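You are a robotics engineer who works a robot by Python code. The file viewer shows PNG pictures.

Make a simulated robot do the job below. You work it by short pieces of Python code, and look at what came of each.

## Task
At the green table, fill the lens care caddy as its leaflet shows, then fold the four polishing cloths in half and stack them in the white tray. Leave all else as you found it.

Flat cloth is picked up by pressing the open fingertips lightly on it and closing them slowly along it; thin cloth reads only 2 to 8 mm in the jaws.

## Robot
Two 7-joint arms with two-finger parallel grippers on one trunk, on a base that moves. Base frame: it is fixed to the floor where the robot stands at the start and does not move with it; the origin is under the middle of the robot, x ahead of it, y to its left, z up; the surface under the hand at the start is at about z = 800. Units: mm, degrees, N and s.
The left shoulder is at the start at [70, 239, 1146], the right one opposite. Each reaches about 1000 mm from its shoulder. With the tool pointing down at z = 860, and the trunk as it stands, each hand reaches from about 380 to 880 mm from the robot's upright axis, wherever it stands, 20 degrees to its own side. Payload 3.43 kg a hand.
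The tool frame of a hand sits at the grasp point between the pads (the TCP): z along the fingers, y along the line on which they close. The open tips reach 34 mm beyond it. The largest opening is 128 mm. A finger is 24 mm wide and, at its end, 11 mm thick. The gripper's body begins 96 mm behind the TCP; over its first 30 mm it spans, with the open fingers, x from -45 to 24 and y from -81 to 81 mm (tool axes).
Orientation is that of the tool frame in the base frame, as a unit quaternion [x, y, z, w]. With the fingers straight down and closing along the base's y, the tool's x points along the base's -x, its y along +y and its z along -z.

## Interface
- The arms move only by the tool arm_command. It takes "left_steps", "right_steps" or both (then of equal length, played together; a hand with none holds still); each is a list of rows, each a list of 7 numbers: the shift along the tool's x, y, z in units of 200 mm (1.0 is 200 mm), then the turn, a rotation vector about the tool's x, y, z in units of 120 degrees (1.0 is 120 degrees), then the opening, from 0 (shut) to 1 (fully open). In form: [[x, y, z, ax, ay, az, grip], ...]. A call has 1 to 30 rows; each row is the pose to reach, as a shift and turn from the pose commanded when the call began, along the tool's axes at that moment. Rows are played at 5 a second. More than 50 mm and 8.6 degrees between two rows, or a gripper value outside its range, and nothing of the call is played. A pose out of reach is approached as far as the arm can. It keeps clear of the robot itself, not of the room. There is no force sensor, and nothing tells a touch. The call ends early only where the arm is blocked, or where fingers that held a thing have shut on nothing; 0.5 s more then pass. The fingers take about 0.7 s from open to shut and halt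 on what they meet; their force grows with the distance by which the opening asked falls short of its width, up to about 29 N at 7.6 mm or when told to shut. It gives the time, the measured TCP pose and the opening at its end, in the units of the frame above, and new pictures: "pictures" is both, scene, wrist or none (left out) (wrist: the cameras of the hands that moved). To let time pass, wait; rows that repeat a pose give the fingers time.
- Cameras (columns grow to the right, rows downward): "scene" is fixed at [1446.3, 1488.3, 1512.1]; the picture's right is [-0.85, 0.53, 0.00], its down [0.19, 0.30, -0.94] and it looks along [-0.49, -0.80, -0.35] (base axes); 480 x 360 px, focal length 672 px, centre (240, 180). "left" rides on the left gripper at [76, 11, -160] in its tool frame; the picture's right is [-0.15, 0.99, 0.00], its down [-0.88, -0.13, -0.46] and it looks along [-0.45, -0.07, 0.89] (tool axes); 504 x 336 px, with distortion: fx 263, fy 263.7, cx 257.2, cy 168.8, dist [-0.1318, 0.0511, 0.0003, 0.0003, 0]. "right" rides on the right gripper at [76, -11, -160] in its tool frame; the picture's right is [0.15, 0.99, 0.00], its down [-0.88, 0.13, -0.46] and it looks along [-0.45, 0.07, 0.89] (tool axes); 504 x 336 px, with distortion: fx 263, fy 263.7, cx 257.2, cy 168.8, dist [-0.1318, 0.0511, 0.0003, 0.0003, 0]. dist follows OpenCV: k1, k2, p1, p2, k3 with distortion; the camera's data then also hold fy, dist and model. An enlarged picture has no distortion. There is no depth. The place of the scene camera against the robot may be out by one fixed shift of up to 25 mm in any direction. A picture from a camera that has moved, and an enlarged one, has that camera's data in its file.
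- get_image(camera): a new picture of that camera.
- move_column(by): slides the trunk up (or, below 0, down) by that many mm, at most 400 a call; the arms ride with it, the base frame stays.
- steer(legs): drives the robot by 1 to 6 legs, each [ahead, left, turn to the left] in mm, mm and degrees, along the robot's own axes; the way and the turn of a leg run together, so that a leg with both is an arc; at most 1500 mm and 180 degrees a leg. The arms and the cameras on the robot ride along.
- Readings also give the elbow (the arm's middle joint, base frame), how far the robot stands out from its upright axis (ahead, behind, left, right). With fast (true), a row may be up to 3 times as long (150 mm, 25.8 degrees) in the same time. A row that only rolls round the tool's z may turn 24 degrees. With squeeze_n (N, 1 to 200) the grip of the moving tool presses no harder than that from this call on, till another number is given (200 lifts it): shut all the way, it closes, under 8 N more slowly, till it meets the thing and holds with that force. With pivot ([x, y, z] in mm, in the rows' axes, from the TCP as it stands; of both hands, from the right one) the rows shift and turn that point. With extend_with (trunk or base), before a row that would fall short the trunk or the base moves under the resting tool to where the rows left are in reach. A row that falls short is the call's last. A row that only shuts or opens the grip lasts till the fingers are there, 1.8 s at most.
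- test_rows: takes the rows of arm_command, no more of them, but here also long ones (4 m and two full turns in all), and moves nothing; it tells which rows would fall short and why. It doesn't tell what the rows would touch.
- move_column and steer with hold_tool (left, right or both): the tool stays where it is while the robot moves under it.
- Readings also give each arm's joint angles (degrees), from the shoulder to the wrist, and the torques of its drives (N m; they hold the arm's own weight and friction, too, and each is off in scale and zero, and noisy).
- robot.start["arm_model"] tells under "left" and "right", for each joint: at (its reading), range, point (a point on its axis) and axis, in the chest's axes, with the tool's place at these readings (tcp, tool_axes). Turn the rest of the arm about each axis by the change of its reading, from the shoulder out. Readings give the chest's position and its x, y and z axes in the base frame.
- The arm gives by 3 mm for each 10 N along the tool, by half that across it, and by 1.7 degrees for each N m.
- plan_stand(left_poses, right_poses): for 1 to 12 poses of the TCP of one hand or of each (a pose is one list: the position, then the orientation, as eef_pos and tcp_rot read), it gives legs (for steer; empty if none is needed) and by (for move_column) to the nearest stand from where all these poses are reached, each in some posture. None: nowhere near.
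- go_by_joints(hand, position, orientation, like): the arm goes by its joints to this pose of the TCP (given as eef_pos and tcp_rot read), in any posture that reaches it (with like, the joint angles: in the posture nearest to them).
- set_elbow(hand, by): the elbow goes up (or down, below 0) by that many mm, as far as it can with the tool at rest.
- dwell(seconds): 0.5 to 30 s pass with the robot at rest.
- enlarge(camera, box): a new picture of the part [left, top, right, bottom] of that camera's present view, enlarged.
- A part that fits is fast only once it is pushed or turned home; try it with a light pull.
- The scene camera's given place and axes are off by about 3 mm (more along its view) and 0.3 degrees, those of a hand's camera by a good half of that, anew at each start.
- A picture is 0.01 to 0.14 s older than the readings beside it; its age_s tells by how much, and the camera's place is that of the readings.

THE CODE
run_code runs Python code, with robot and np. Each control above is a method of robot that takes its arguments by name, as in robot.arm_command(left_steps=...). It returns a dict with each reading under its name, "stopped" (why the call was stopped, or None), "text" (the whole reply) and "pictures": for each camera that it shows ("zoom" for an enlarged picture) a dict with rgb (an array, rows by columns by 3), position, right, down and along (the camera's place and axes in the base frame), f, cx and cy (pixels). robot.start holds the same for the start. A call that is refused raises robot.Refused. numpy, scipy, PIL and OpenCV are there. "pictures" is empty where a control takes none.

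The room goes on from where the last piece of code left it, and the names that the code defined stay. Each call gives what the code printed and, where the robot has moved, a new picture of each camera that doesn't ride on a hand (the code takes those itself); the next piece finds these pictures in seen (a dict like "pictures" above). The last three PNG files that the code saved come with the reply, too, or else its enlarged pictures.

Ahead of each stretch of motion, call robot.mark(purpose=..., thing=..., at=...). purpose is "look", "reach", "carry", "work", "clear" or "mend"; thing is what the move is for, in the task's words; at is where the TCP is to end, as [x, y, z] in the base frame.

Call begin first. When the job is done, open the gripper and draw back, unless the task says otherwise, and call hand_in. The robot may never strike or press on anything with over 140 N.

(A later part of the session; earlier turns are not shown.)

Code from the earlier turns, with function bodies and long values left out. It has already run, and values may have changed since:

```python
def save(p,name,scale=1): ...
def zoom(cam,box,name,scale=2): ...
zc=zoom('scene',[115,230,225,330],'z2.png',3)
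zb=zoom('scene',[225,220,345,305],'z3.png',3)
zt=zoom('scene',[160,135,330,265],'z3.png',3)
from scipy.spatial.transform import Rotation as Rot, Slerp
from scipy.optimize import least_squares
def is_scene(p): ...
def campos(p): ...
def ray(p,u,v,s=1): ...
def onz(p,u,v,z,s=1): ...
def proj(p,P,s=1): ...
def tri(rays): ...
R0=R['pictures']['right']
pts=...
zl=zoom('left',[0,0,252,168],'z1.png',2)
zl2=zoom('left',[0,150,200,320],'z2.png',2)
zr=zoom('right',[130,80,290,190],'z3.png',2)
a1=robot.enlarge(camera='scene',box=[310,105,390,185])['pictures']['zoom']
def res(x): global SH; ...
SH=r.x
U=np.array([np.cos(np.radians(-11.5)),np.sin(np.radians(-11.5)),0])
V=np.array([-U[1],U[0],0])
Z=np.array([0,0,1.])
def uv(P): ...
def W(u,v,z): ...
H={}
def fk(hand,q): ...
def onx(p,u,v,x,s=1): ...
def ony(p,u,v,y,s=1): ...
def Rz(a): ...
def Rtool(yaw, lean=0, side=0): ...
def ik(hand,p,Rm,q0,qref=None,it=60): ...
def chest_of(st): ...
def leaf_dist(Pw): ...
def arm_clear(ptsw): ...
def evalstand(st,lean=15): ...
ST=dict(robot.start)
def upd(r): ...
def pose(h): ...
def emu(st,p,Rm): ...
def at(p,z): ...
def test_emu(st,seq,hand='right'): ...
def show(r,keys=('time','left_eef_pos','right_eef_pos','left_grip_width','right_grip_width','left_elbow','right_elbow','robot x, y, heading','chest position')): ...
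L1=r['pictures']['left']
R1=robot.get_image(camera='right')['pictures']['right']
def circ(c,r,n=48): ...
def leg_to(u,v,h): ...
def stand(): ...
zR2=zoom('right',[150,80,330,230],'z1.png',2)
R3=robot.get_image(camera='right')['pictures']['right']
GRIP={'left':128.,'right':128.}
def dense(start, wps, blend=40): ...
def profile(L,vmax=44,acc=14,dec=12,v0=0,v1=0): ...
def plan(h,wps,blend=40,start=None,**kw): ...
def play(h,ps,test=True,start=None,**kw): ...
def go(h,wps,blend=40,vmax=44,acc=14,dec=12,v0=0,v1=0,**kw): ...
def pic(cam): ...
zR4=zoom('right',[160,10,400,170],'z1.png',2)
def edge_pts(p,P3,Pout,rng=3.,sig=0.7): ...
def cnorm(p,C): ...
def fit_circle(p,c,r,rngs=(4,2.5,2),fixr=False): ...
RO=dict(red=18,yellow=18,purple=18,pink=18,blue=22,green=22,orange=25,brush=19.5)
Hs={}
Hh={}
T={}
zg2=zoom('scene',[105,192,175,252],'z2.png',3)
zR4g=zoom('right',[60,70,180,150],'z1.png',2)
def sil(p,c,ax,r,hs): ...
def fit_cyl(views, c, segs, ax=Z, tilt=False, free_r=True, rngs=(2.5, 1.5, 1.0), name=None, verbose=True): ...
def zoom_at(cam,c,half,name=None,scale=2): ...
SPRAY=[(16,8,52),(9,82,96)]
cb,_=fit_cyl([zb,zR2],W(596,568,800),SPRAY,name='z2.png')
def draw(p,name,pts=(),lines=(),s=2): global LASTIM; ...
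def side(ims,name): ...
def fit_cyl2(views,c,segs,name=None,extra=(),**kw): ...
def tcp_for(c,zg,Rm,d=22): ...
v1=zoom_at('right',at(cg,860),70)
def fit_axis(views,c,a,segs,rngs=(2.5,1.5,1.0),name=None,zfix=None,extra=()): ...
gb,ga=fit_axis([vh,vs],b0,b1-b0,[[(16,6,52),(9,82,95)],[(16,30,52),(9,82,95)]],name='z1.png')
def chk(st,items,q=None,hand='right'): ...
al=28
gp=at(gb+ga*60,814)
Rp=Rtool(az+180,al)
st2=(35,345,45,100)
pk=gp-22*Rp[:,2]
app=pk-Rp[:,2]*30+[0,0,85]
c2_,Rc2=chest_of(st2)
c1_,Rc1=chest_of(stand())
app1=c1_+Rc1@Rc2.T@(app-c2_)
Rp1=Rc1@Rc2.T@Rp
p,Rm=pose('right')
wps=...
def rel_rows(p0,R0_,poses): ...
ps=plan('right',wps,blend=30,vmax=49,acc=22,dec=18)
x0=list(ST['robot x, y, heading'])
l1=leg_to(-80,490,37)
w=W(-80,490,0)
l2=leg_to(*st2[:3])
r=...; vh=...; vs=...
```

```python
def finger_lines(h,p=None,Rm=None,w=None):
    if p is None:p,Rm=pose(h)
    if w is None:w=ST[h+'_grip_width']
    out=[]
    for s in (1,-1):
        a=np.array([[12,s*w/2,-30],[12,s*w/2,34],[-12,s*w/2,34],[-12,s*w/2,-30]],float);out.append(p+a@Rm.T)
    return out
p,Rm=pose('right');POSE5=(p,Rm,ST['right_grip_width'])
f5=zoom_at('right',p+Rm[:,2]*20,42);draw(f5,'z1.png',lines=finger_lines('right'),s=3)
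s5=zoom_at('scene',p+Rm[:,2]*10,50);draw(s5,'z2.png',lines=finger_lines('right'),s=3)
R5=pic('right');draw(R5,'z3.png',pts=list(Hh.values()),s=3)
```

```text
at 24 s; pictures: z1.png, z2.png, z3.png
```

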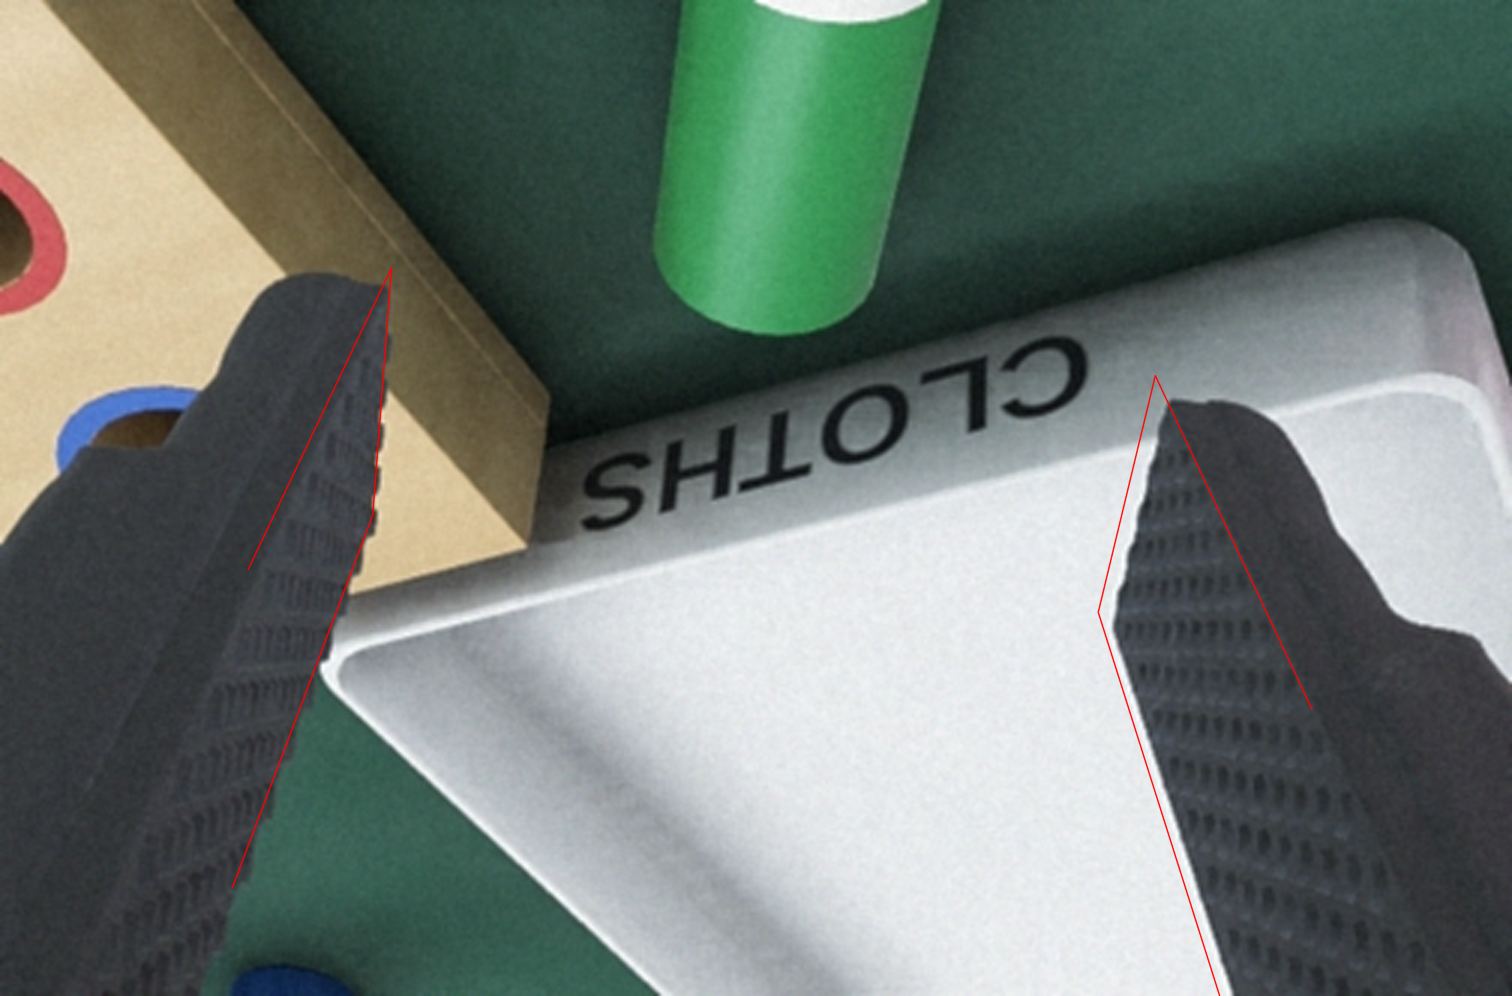

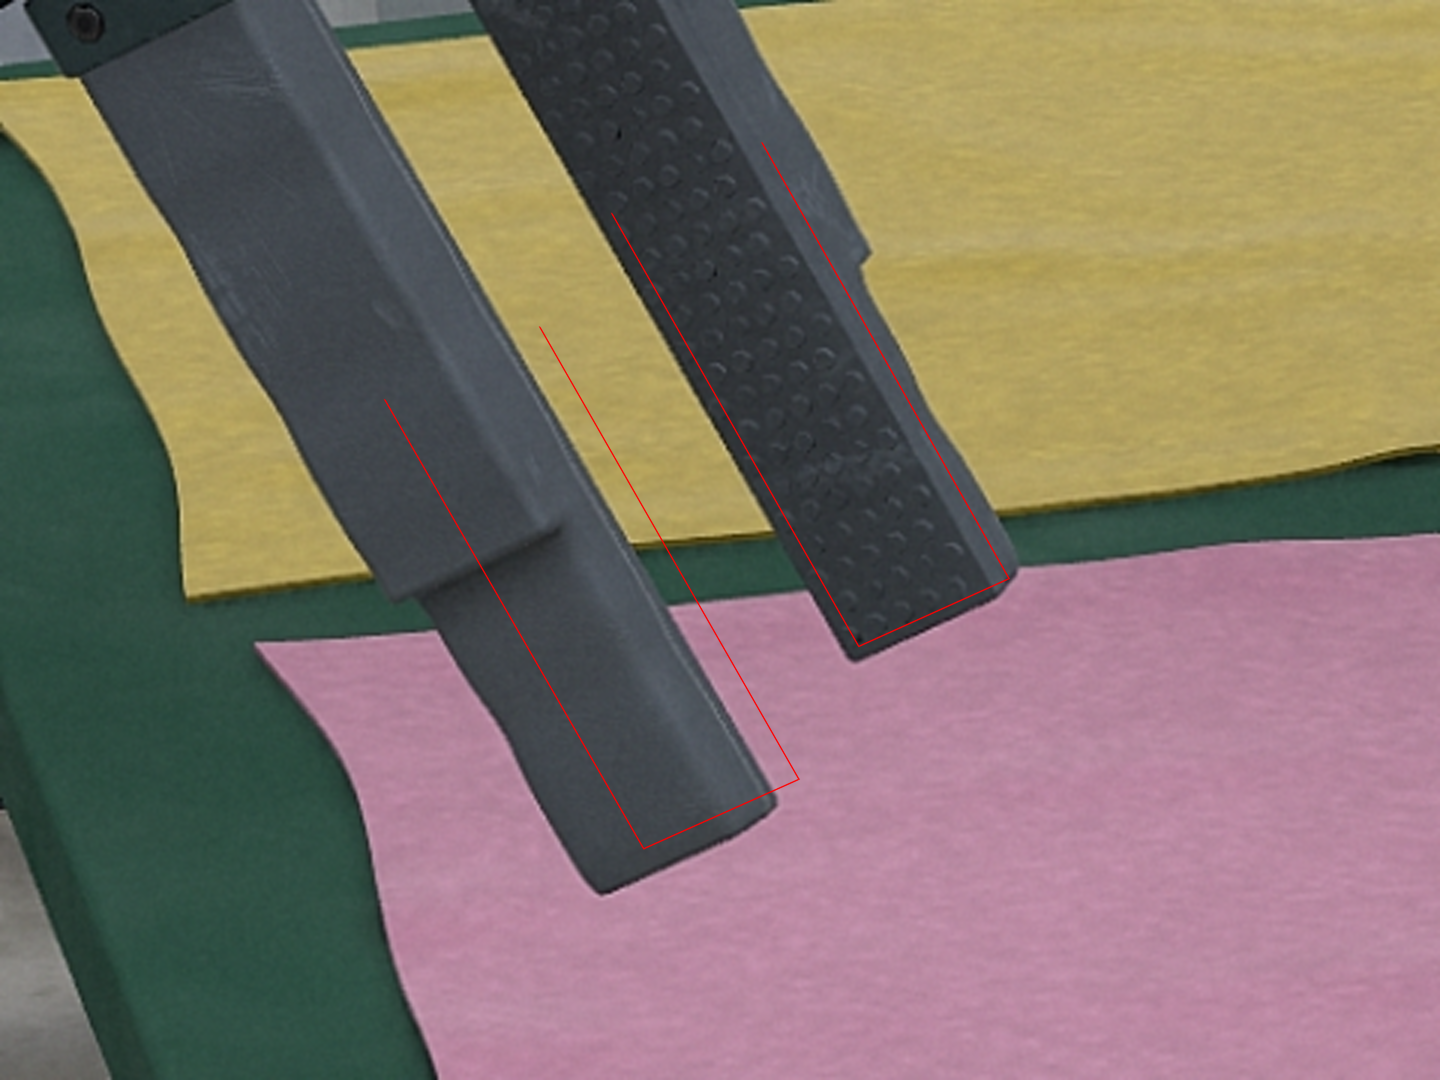

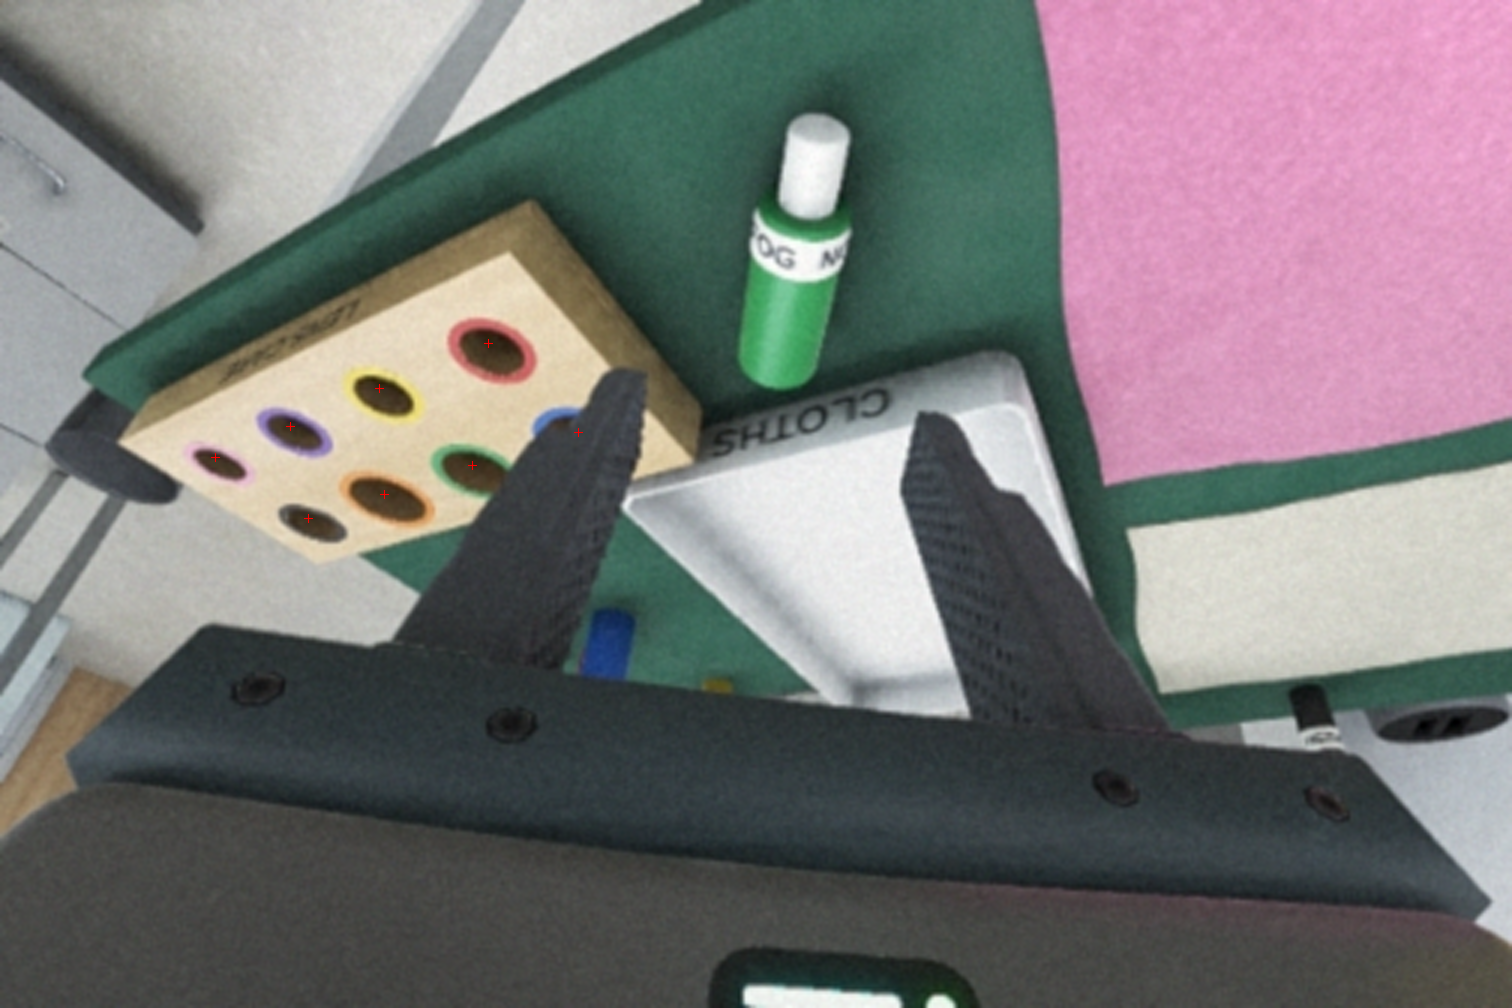

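```python
c5=zoom_at('right',W(835,500,830),115);draw(c5,'z1.png',s=3)
k5=zoom_at('right',W(625,225,800),60);draw(k5,'z2.png',s=2)
H5={}
for k in ('red','yellow','purple','pink','brush'):
    a=fit_circle(c5,at(Hh[k],831.5)+U*-1.5+V*-2,RO[k],(5,3,2,1.5));H5[k]=a[0];print(k,uv(a[0]),a[1:],uv(Hh[k]))
draw(v1,'z3.png',s=2);
```

```text
red [854.08 433.18 831.5 ] (np.float64(17.926546241880015), 0.09330386867730268) [858.67 431.16 831.5 ]
yellow [855.43 495.5  831.5 ] (np.float64(15.797386450334429), 0.1381102188396186) [859.13 495.76 831.5 ]
purple [854.88 563.36 831.5 ] (np.float64(17.935232483740045), 0.10846407742154733) [859.51 560.43 831.5 ]
pink [856.32 625.51 831.5 ] (np.float64(16.163821250093374), 0.30052274089474484) [859.99 625.09 831.5 ]
brush [796.26 628.91 831.5 ] (np.float64(19.28946393363866), 0.02847930358401483) [801.42 625.46 831.5 ]
at 24 s; pictures: z1.png, z2.png, z3.png
```

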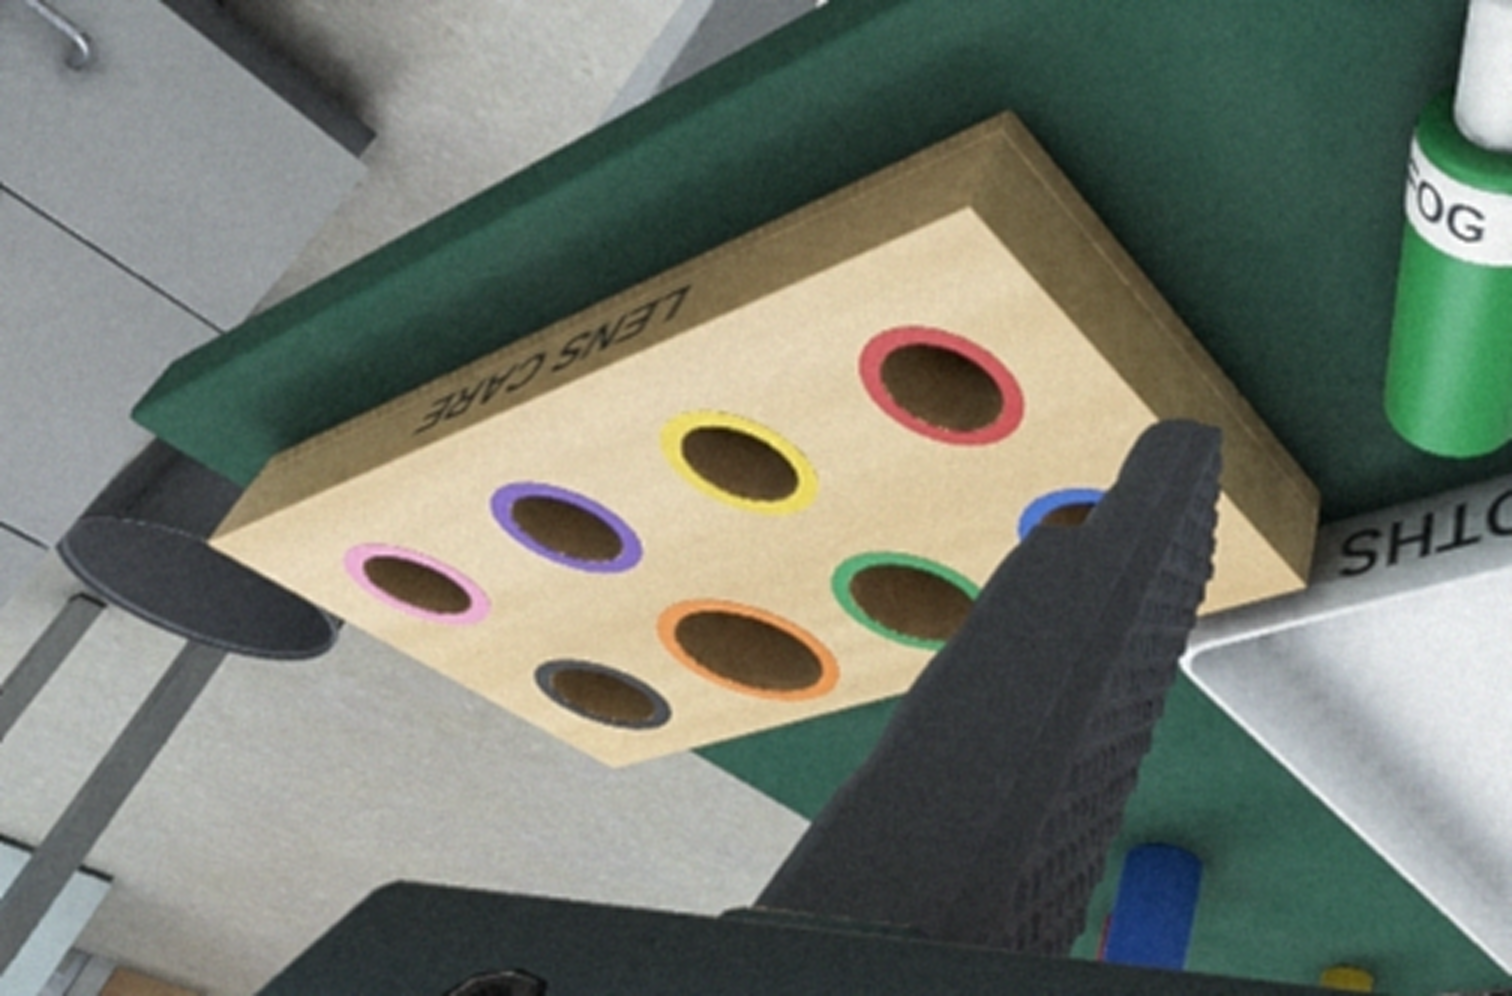

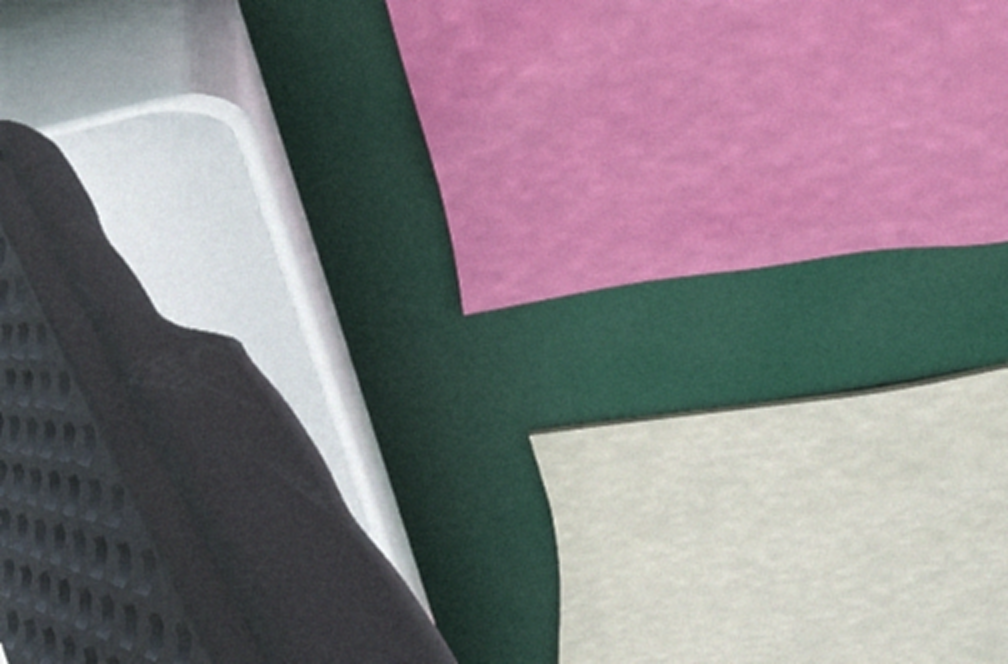

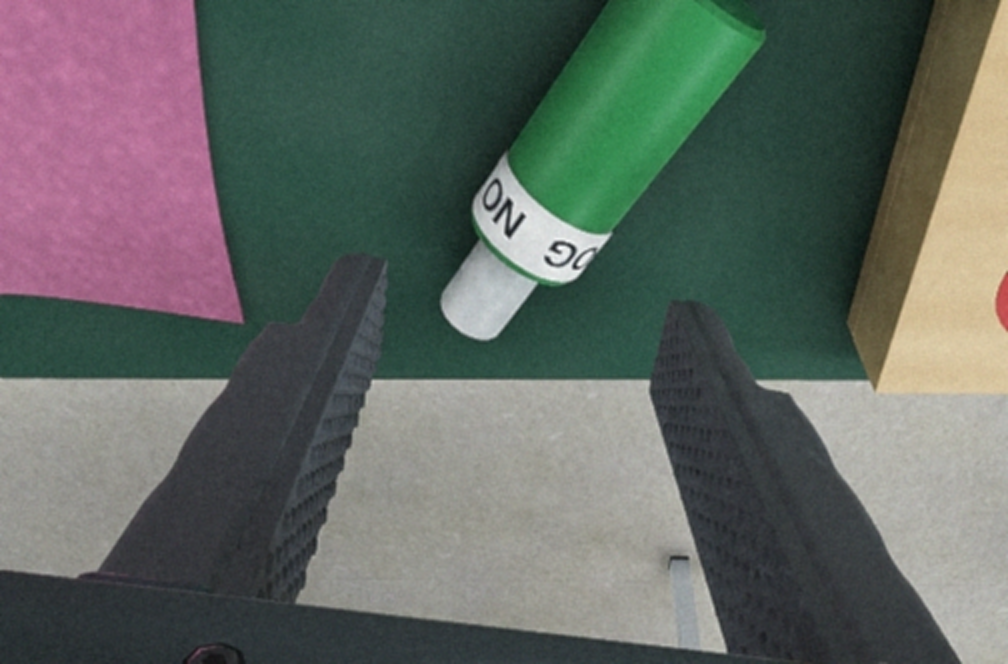

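```python
OBS=[]  # (feature, pic, cam, stand, u, v, sigma px)
def ob(f,p,cam,st,uv_,s=1,sig=0.6): OBS.append((f,p,cam,st,uv_[0]/s,uv_[1]/s,sig))
for k in H:
    ob('h_'+k,zc,'S',0,proj(zc,Hs[k]),1,.3);ob('h_'+k,zR4,'R',1,proj(zR4,Hh[k]),1,.3)
for k in ('red','purple','brush'): ob('h_'+k,c5,'R',2,proj(c5,H5[k]),1,.3)
for f,c in dict(ct_pink=(522,846),ct_brush=(1203,717),ct_red=(226,193),ct_blue=(810,102),cb_pink=(528,1000),cb_red=(236,330),cb_brush=(1205,872)).items(): ob(f,zc,'S',0,c,3)
for f,c in dict(ct_blue=(67,150),ct_brush=(997,218),ct_pink=(849,563),cb_blue=(97,119),cb_brush=(960,184)).items(): ob(f,zR4,'R',1,c,2,.7)
for f,c in dict(ct_red=(970,206),cb_red=(1009,109),ct_pink=(211,541),cb_pink=(272,455),ct_brush=(616,768),ct_blue=(1304,587),cb_blue=(1320,495)).items(): ob(f,c5,'R',2,c,3)
for f,c in dict(ct_red=(877,392),cb_red=(848,323),pk_fl=(243,323)).items(): ob(f,v1,'R',1,c,2,.8)
ob('pk_fl',zR4g,'R',1,(196,365),2,1.5);ob('pk_fl',zg2,'S',0,(201,670),3,1);ob('pk_fr',zg2,'S',0,(9,28),3,1)
for k,r_,l_ in [('or_c',(443,313),(146,228)),('cr_c',(584,356),(213,230)),('pk_c',(577,463),(241,273)),('ye_c',(436,437),(181,279))]:
    ob(k,zr,'R',0,r_,2,1);ob(k,zl2,'L',0,l_,2,.7);ob(k,zt,'S',0,pts[k][2],3,.7)
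ob('cr_nr',zl,'L',0,(19,336),2,.7);ob('cr_nr',zt,'S',0,(982,306),3,.7)
ob('cr_fl',zl2,'L',0,(670,244),2,.7);ob('cr_fl',k5,'R',2,(529,435),2,1)
ob('pk_nl',k5,'R',2,(464,315),2,1);ob('pk_nl',R0,'R',0,(711,415),2,.8);ob('pk_nl',R1,'R',0,(680,358),2,.8);ob('pk_nl',L1,'L',0,(161,93),2,.8);ob('cr_fl',L1,'L',0,(198,68),2,.8)
ob('ct_red',L1,'L',0,(41,326),2,.8)
for k,s,h2 in [('pink',(236,578),(295,581)),('blue',(633,172),(314,468)),('red',(980,494),(498,404)),('yellow',(1247,274),(500,161))]:
    ob('t_'+k,zb,'S',0,s,3,1);ob('t_'+k,zR2,'R',3,h2,2,1)
for k,h3 in [('pink',(154,297)),('blue',(119,212)),('red',(232,191)),('yellow',(208,50))]: ob('t_'+k,R3,'R',1,h3,2,1)
# finger corners (known points of the tool)
p5,R5_,w5=POSE5;FX=[]
def fo(X,p,cam,st,c,s,sig): FX.append((X,p,cam,st,c[0]/s,c[1]/s,sig))
tp=lambda x,y,z:p5+R5_@np.array([x,y,z])
fo(tp(-11.7,-w5/2,33.5),f5,'R',2,(376,520),3,2);fo(tp(-11.7,w5/2,33.5),f5,'R',2,(1113,628),3,2);fo(tp(11.7,-w5/2,33.5),f5,'R',2,(388,287),3,2);fo(tp(11.7,w5/2,33.5),f5,'R',2,(1167,400),3,2)
yy=np.sign(R5_[:,1]@V)
fo(tp(11.7,-yy*w5/2,33.7),s5,'S',2,(853,661),3,1.5);fo(tp(-11.7,-yy*w5/2,33.7),s5,'S',2,(1000,595),3,2);fo(tp(-11.7,yy*w5/2,33.7),s5,'S',2,(778,801),3,1.5)
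fo(np.array([400.5,320.7-64,1026.1]),a1,'S',0,(528,372),3,2);fo(np.array([424.5,320.7-64,1026.1]),a1,'S',0,(428,389),3,2)
def corrected(p,d):
    A=np.array([p['right'],p['down'],p['along']]).T;q=dict(p)
    q['position']=np.array(p['position'])+A@d[:3];A2=A@Rot.from_rotvec(np.radians(d[3:6])).as_matrix();q['right'],q['down'],q['along']=A2.T;return q
SH0=SH.copy()
feats=sorted({o[0] for o in OBS});X0={}
for f in feats:
    rs=[ray(o[1],o[4],o[5]) for o in OBS if o[0]==f];X0[f]=tri(rs)[0] if len(rs)>1 else rs[0][0]+rs[0][1]*(801-rs[0][0][2])/rs[0][1][2]
def is_scene(p): return False
ci={'S':0,'R':6,'L':12};NS=4;PIV=W(700,400,0)
def bund(x,odo=1.5):
    out=[];F={f:x[18+3*NS+3*i:18+3*NS+3*i+3] for i,f in enumerate(feats)};cz,tz=x[-2:]
    so=x[18:18+3*NS].reshape(NS,3)
    def toT(X,st): return Rz(-so[st,2])@(X-PIV-[so[st,0],so[st,1],0])+PIV
    for f,p,cam,st,u,v,sg in OBS:
        out+=list((proj(corrected(p,x[ci[cam]:ci[cam]+6]),F[f] if cam=='S' else toT(F[f],st))-[u,v])/sg)
    for X,p,cam,st,u,v,sg in FX:
        Xw=Rz(so[st,2])@(X-PIV)+PIV+[so[st,0],so[st,1],0] if cam=='S' else X
        out+=list((proj(corrected(p,x[ci[cam]:ci[cam]+6]),Xw)-[u,v])/sg)
    out+=list(x[:3]/14)+list(x[3:6]/.3)+list(x[6:9]/1.8)+list(x[9:12]/.2)+list(x[12:15]/1.8)+list(x[15:18]/.2)
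    out+=list(so[0]/[.3,.3,.02])+list((so[1:]/[odo,odo,odo*.07]).ravel())
    for f in feats:
        if f.startswith(('h_','ct_')): out.append((F[f][2]-cz)/.3)
        if f.startswith('cb_'): out.append((F[f][2]-tz)/.3)
        if f[:3] in('pk_','or_','cr_','ye_'): out.append((F[f][2]-tz-2)/1.)
    return np.array(out)
x0=np.r_[np.zeros(18+3*NS),np.concatenate([X0[f] for f in feats]),831,799]
for odo in (4,0.7):
    sb=least_squares(bund,x0,args=(odo,),loss='soft_l1');x=sb.x
    print('odo',odo,'cost',round(sb.cost,1),len(sb.fun),'S',x[:6],'R',x[6:12],'L',x[12:18],'\nstands',x[18:18+3*NS].reshape(NS,3).tolist().__repr__()[:0],x[18:18+3*NS],'caddy,table',x[-2:])
    F={f:x[18+3*NS+3*i:18+3*NS+3*i+3] for i,f in enumerate(feats)}
    print({k:uv(F['h_'+k]) for k in ('red','green','brush')})
```

```text
odo 4 cost 24.8 229 S [ 7.46  9.16 10.43  0.15 -0.07  0.13] R [-0.87 -1.47  0.26  0.    0.09 -0.06] L [ 0.8   0.42 -4.08 -0.   -0.1   0.02] 
stands  [ 0.03  0.02  0.   -1.27 -1.99 -0.04 -2.19 -0.29 -0.07 -1.05 -2.74 -0.08] caddy,table [833.63 801.79]
{'red': array([855.04, 429.07, 833.71]), 'green': array([797.47, 493.32, 833.68]), 'brush': array([798.16, 621.27, 833.71])}
odo 0.7 cost 27.6 229 S [ 7.52  9.12  5.57  0.14 -0.08  0.07] R [-1.19 -1.47  0.05 -0.04  0.11 -0.05] L [ 1.08  0.42 -3.54 -0.01 -0.12 -0.  ] 
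stands  [ 0.09  0.1   0.   -0.09 -0.44 -0.   -0.54  0.26 -0.01  0.09 -0.43 -0.  ] caddy,table [833.47 801.51]
{'red': array([856.26, 430.69, 833.52]), 'green': array([798.5 , 494.97, 833.53]), 'brush': array([799.09, 623.11, 833.58])}
at 24 s; pictures: none, as the robot has not moved
```

```python
CAL={'scene':x[:6].copy(),'right':x[6:12].copy(),'left':x[12:18].copy()};TZ=801.5;CZ=833.5
def cor(p,cam):
    if p.get('cal'): return p
    q=corrected(p,CAL[cam]);q['cal']=True;return q
def pic(cam): return cor(robot.get_image(camera=cam)['pictures'][cam],cam)
def zoom(cam,box,name=None,scale=2):
    p=cor(robot.enlarge(camera=cam,box=box)['pictures']['zoom'],cam)
    if name: save(p,name,scale)
    return p
def zoom_at(cam,c,half,name=None,scale=2):
    p=pic(cam);x=proj(p,c);sc=p['f']/((np.array(c)-campos(p))@p['along']);hh=max(half*sc,29);Hh_,Ww=p['rgb'].shape[:2];hw=hh*Ww/Hh_
    hh=min(hh,Hh_/2);hw=min(hw,Ww/2)
    cx=np.clip(x[0],hw,Ww-hw);cy=np.clip(x[1],hh,Hh_-hh)
    return zoom(cam,[int(cx-hw),int(cy-hh),int(cx+hw),int(cy+hh)],name,scale)
H={k:at(F['h_'+k],CZ) for k in H}
print({k:uv(v)[:2] for k,v in H.items()})
vh=zoom_at('right',gb+ga*50,70);vs=zoom_at('scene',gb+ga*50,60)
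gb2,ga2=fit_axis([vh,vs,cor(v1,'right')],at(gb,817.5)+W(-1,-1.5,0),ga,[[(16,6,52),(9,84,97)],[(16,30,52),(9,84,97)],[(16,20,52),(9,84,97)]],name='z1.png',rngs=(4,2.5,1.5,1))
cb,_=fit_cyl2([cor(zb,'scene'),cor(zR2,'right')],at(cb,TZ)-U*2,SPRAY,rngs=(4,2.5,1.5,1))
for k in ('pink','red','yellow'):
    T[k],_=fit_cyl2([cor(zb,'scene'),cor(zR2,'right')],at(T[k],TZ)-U*2,[(12,4,20),(12.9,44,51)],rngs=(3,2.5,1.5,1))
```

```text
{'red': array([856.26, 430.69]), 'blue': array([798.21, 430.92]), 'yellow': array([856.59, 494.7 ]), 'green': array([798.5 , 494.97]), 'purple': array([856.85, 558.84]), 'orange': array([798.82, 559.04]), 'pink': array([857.25, 622.91]), 'brush': array([799.09, 623.11])}
axis fit uv [793.57 338.34 815.4 ] dir [ 83.48 -55.05   0.92] dr 0.11 res 0.21
fit uv [595.29 567.96 801.5 ] tilt u,v deg [-0.  0.] dr 0.14 res 0.22
fit uv [682.35 601.23 801.5 ] tilt u,v deg [-0.  0.] dr 0.13 res 0.1
fit uv [550.29 617.99 801.5 ] tilt u,v deg [-0.  0.] dr -0.07 res 0.09
fit uv [466.34 555.66 801.5 ] tilt u,v deg [ 0. -0.] dr 0.15 res 0.12
at 24 s; pictures: none, as the robot has not moved
```

```python
az=np.degrees(np.arctan2(ga2@V,ga2@U));Rp=Rtool(az+180,al)
gp=at(gb2+ga2*61,816.3);pk=gp-26*Rp[:,2]
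robot.mark(purpose='mend',thing='green bottle',at=list(pk))
r=go('right',[(pk-Rp[:,2]*15+[0,0,22],Rp,62),(pk,Rp,60)],blend=15,vmax=26,acc=12,dec=6)
vh=zoom_at('right',gb2+ga2*55,50);vs=zoom_at('scene',gb2+ga2*55,55)
gb3,ga3=fit_axis([vh,vs],gb2,ga2,[[(16,6,45),(9,84,97)],[(16,10,35),(9,84,97)]],name='z1.png',extra=finger_lines('right'))
p,Rm=pose('right');print(Rm.T@(gb3+ga3*61-p))
```

```text
right t 26.2 rows 7 uv [853.9  299.15 839.9 ] err [-0.54  1.25  0.64] rot err [-0.08 -0.05 -0.03] grip 60.8 elbow [ 652.   94. 1148.] q [ 60.  65. -74.  53. -68.  86.  61.] chest z 1245.5
axis fit uv [793.48 338.18 814.91] dir [ 83.4  -55.11   2.53] dr 0.16 res 0.06
[ 1.29  0.73 25.84]
at 26 s; pictures: scene, z1.png
```

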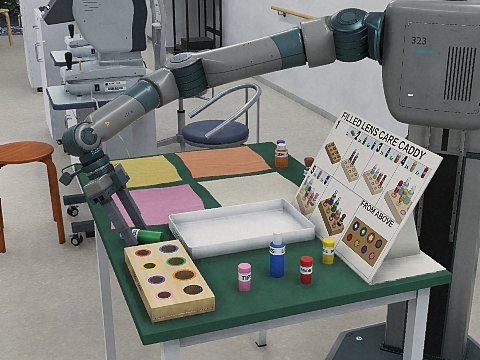

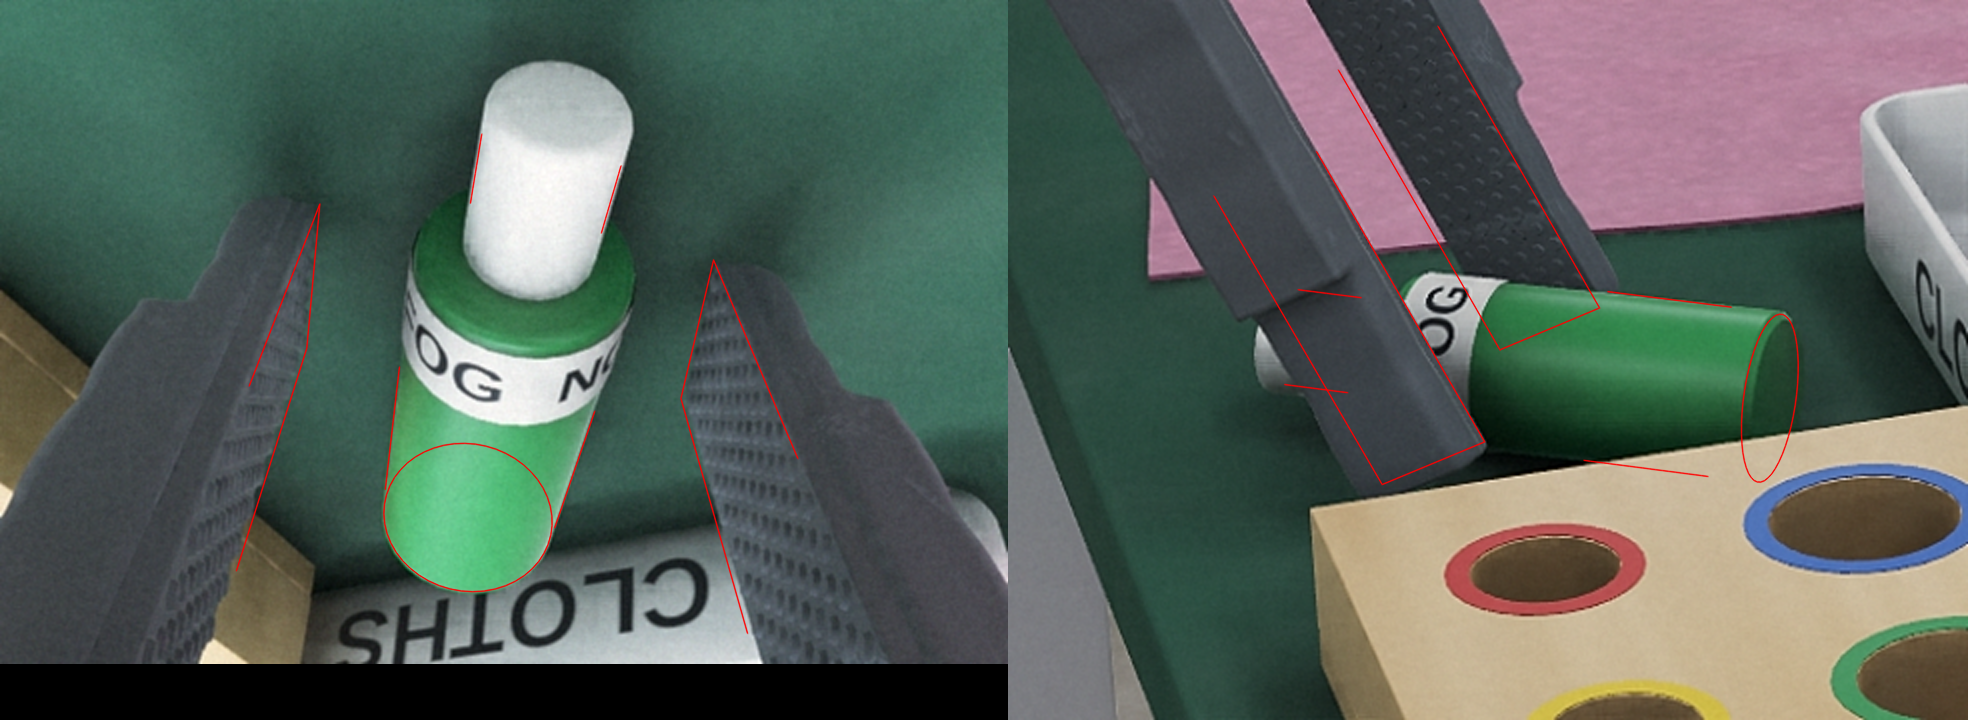

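```python
def grip(h,w,**kw):
    r=upd(robot.arm_command(**{h+'_steps':[[0,0,0,0,0,0,w/128]]},**kw));GRIP[h]=w;print('grip',ST[h+'_grip_width'],r['stopped'],ST['time']);return r
yw=112;Ri=Rtool(yw+180,al-90)
def G(gp_,R_,d=26): return gp_-d*R_[:,2]
R1_=Rtool(25+180,al-15);R2_=Rtool(82+180,al-52)
wps=[(pk+[0,0,55],Rp,0),(G(W(830,355,930),R1_),R1_,0),(G(W(810,435,955),R2_),R2_,0),(G(at(H['green'],945),Ri),Ri,0),(G(at(H['green'],910),Ri),Ri,0)]
GRIP['right']=0;ps=plan('right',wps,blend=30,vmax=46,dec=9);print(len(ps),robot.test_rows(right_steps=rel_rows(*pose('right'),ps[:30]))['text'])
grip('right',0,squeeze_n=20)
if 28<ST['right_grip_width']<35:
    robot.mark(purpose='carry',thing='green bottle',at=list(G(at(H['green'],870),Ri)))
    r=play('right',ps)
    p,Rm=pose('right');cb_=p+Rm[:,2]*26-61*Z
    vh=zoom_at('right',cb_+[0,0,8],45);vs=zoom_at('scene',cb_+[0,0,25],55)
    c_,a_=fit_axis([vh,vs],cb_,Z,[[(16,4,40)],[(16,4,45),(9,84,97)]],name='z1.png',extra=[circ(H['green'],17)])
    save(pic('right'),'r.png',2)
```

```text
28 every row is in reach
grip 30.1 None 28.0
right t 34.1 rows 28 uv [806.06 473.61 922.4 ] err [-1.04  0.13  0.19] rot err [-0.03 -0.36 -0.3 ] grip 30.1 elbow [ 634.   64. 1126.] q [ 47.  67. -60.  72. -36.  61. -92.] chest z 1244.8
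axis fit uv [796.5  499.46 849.16] dir [  0.4   -0.07 100.  ] dr -0.22 res 0.09
at 34 s; pictures: scene, z1.png, r.png
```

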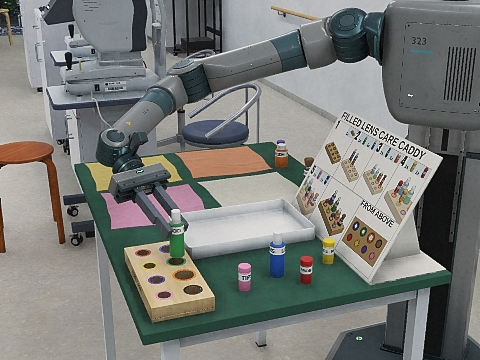

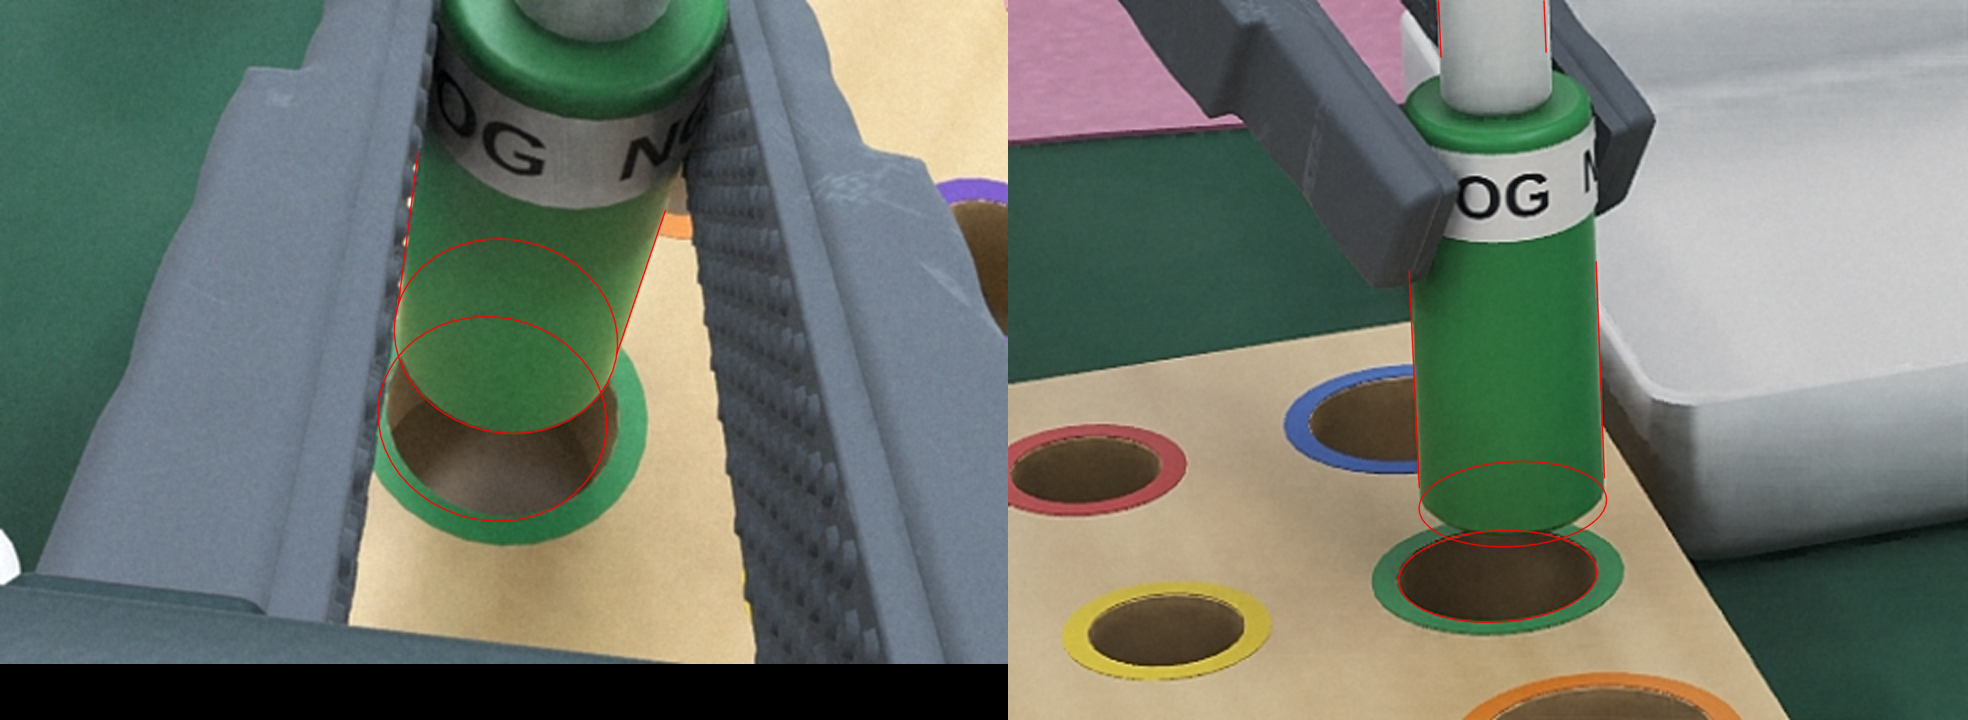

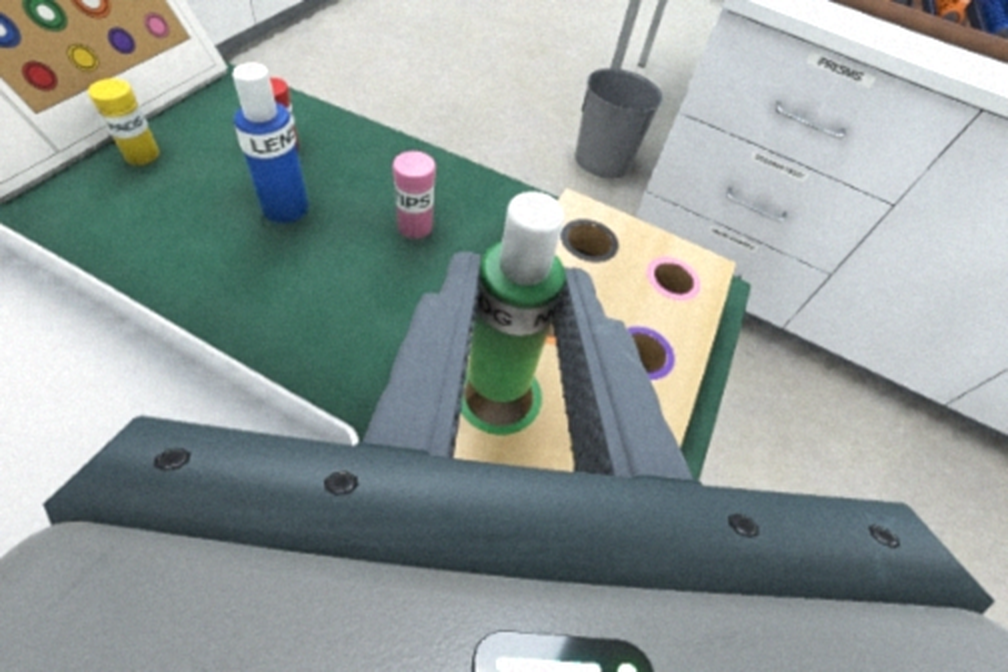

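```python
RR=dict(red=17.8,yellow=17.8,purple=17.8,pink=17.8,blue=21.8,green=21.8,orange=24.9,brush=19.25)
RB=dict(red=12,yellow=12,purple=12,pink=12,blue=16,green=16,orange=19,brush=14)
def ring_arc(p,k,c=None,span=100):
    c=H[k] if c is None else c;o=campos(p)-c;a0=np.arctan2(o[1],o[0]);t=a0+np.radians(np.linspace(-span,span,50))
    return c+RR[k]*np.stack([np.cos(t),np.sin(t),0*t],1)
def arc_norm(p,C):
    x=proj(p,C);t=np.gradient(x,axis=0);n=np.stack([t[:,1],-t[:,0]],1);return n/np.linalg.norm(n,axis=1)[:,None]
def ring_shift(p,k,span=80,rngs=(2.2,1.5,1.0),d=None):
    d=np.zeros(3) if d is None else np.array(d,float);sc=p['f']/((H[k]-campos(p))@p['along'])
    for rng in rngs:
        C=ring_arc(p,k,H[k]+d,span);n=arc_norm(p,C);e,w=edge_pts(p,C,n,max(1.5,rng*sc))
        s=least_squares(lambda x:np.r_[((proj(p,C+[x[0],x[1],0])-e)*n).sum(1)*w/sc,x*.02],[0,0],loss='cauchy',f_scale=0.15);d=d+[s.x[0],s.x[1],0]
    print(' ring shift uv',uv(d)[:2],'res',round(float(np.median(np.abs(s.fun))),2))
    q=dict(p);q['position']=p['position']-d;return q
def rim(p,c,a,r,rho=1.8,span=60):
    o=campos(p)-c;f=o-(o@a)*a;f/=np.linalg.norm(f);g=np.cross(a,f);t=np.radians(np.linspace(-span,span,30))
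    E=np.outer(np.cos(t),f)+np.outer(np.sin(t),g);Cc=c+rho*a+(r-rho)*E;D=campos(p)-Cc
    de=(D*E).sum(1);da=D@a;n=(E*da[:,None]-np.outer(de,a));n/=np.linalg.norm(n,axis=1)[:,None]
    return Cc+rho*n
def fit_held(views,c,a,r,segs,rims=(1,1),rngs=(2.5,1.5,1.0),name=None,extra=(),zsig=1.0,tsig=2.):
    c=np.array(c,float);x=np.array([*c,100*a[0]/a[2],100*a[1]/a[2],0.]);x0=x.copy()
    def ca(x): aa=np.array([x[3]/100,x[4]/100,1]);return x[:3],aa/np.linalg.norm(aa)
    def geo(x,p,sg,rm):
        cc,aa=ca(x);o=[s for rr,h0,h1 in sg for s in sil(p,cc,aa,rr+x[5],np.linspace(h0,h1,max(4,int((h1-h0)/1.2))))]
        return o+([rim(p,cc,aa,r+x[5])] if rm else [])
    for rng in rngs:
        obs=[]
        for p,sg,rm in zip(views,segs,rims):
            sc=p['f']/((c-campos(p))@p['along']);o=[]
            for S_ in geo(x,p,sg,rm):
                n=arc_norm(p,S_);e,w=edge_pts(p,S_,n,max(rng*sc,1.5));o.append((e,n,w/sc))
            obs.append(o)
        def f(x):
            res=[((proj(p,S_)-e)*n).sum(1)*w for p,sg,rm,o in zip(views,segs,rims,obs) for S_,(e,n,w) in zip(geo(x,p,sg,rm),o)]
            return np.concatenate(res+[(x-x0)*[.03,.03,.2/zsig,.2/tsig,.2/tsig,1]])
        s=least_squares(f,x,loss='soft_l1',f_scale=0.15);x=s.x
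    cc,aa=ca(x);print(' held uv',uv(cc),'tilt deg',np.degrees(uv(aa)[:2]),'dr',round(x[5],2),'res',round(float(np.median(np.abs(s.fun))),2))
    if name: side([draw(p,'tmp.png',lines=geo(x,p,sg,rm)+list(extra)) for p,sg,rm in zip(views,segs,rims)],name)
    return cc,aa
vh2=ring_shift(vh,'green');vs2=ring_shift(vs,'green')
c_,a_=fit_held([vh2,vs2],cb_+[0,0,1],Z,16,[[(16,4,40)],[(16,4,45),(9,84,97)]],name='z1.png',extra=[circ(H['green'],21.8)],rngs=(3,2,1.5,1))
print('offset',uv(c_-H['green']),'kin',uv(cb_-H['green']))
```

```text
ring shift uv [0.77 1.66] res 0.03
 ring shift uv [ 0.04 -0.01] res 0.04
 held uv [796.   497.06 849.41] tilt deg [-0.12 -0.39] dr -0.2 res 0.1
offset [-2.5   2.09 15.91] kin [-0.85 -0.02 15.66]
at 34 s; pictures: z1.png
```

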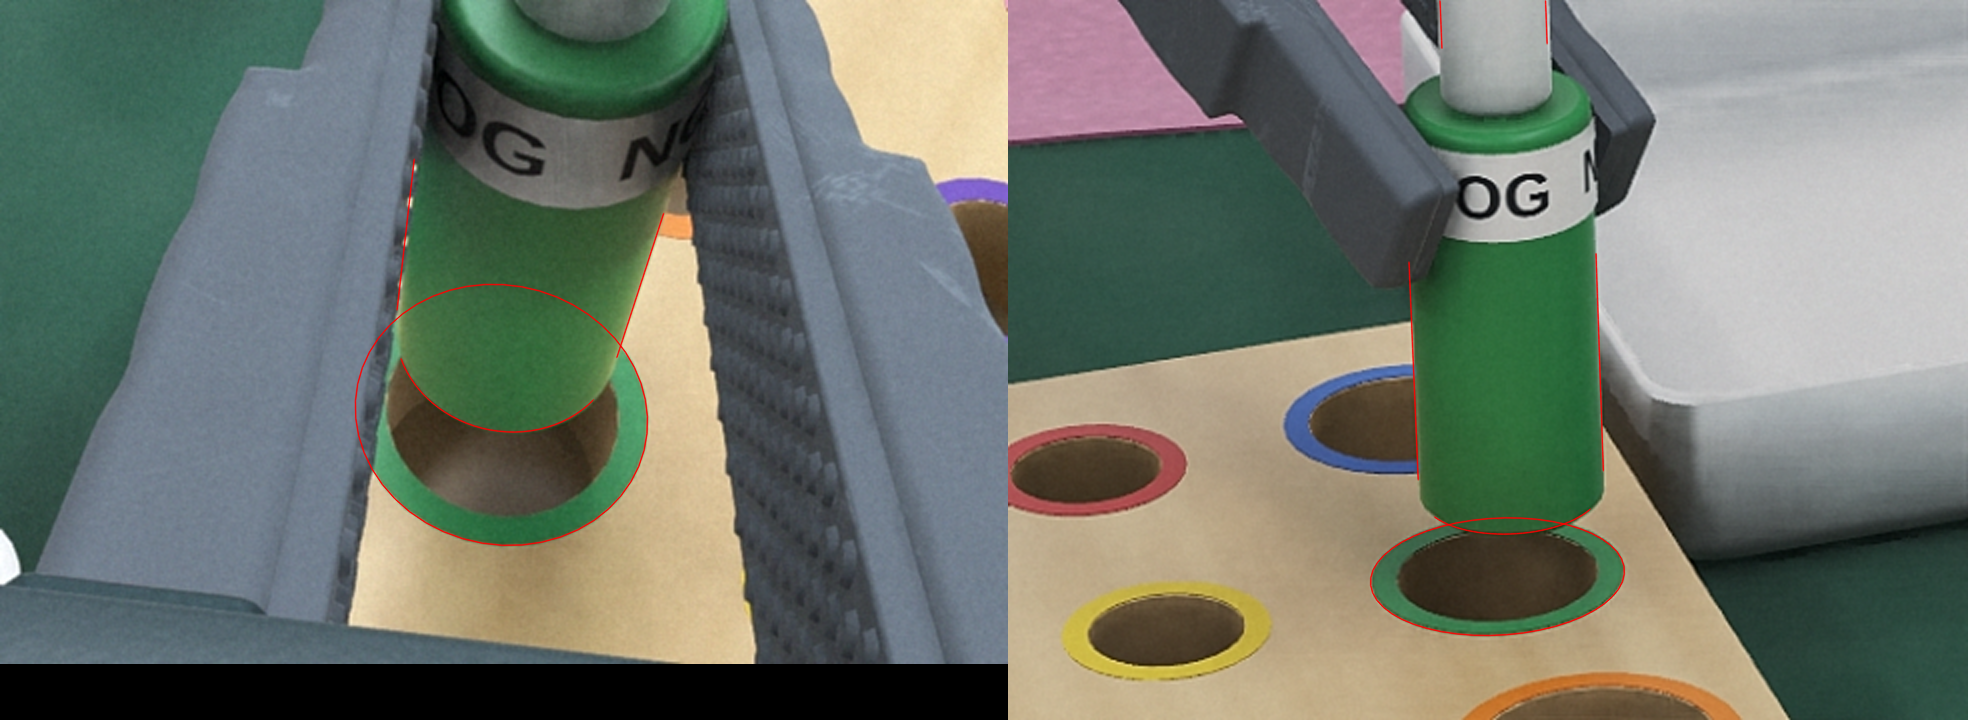

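```python
def nudge(h,d,n=3,Rn=None,g=None,**kw):
    p,Rm=pose(h);d=np.array(d,float);g=GRIP[h] if g is None else g
    fr={1:[1],2:[.6,1],3:[.35,.8,1],4:[.2,.55,.85,1]}.get(n) or list((1-np.cos(np.pi*np.arange(1,n+1)/n))/2)
    rv=np.zeros(3) if Rn is None else Rot.from_matrix(Rn@Rm.T).as_rotvec()
    return play(h,[(p+d*f,Rot.from_rotvec(rv*f).as_matrix()@Rm,GRIP[h]+(g-GRIP[h])*f) for f in fr],test=False,**kw)
off=c_-H['green'];p_prev=pose('right')[0]
r=nudge('right',[-off[0],-off[1],-(off[2]-3.5)])
cpred=c_+pose('right')[0]-p_prev;print('pred',uv(cpred-H['green']))
vh=ring_shift(zoom_at('right',cpred+[0,0,8],45),'green',d=W(.7,1.6,0));vs=ring_shift(zoom_at('scene',cpred+[0,0,25],55),'green')
c_,a_=fit_held([vh,vs],cpred,a_,16,[[(16,4,40)],[(16,4,45),(9,84,97)]],name='z1.png',extra=[circ(H['green'],21.8)],rngs=(1.5,1,.8))
print('offset',uv(c_-H['green']))
```

```text
right t 35.1 rows 3 uv [808.38 471.74 909.6 ] err [-0.13  0.24 -0.39] rot err [0.03 0.1  0.16] grip 30.1 elbow [ 634.   69. 1119.] q [ 46.  66. -60.  70. -36.  62. -94.] chest z 1244.8
pred [-0.18  0.21  3.11]
 ring shift uv [0.67 1.84] res 0.03
 ring shift uv [ 0.04 -0.  ] res 0.03
 held uv [798.44 494.81 836.58] tilt deg [-0.28  0.92] dr -0.24 res 0.07
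offset [-0.06 -0.17  3.08]
at 35 s; pictures: scene, z1.png
```

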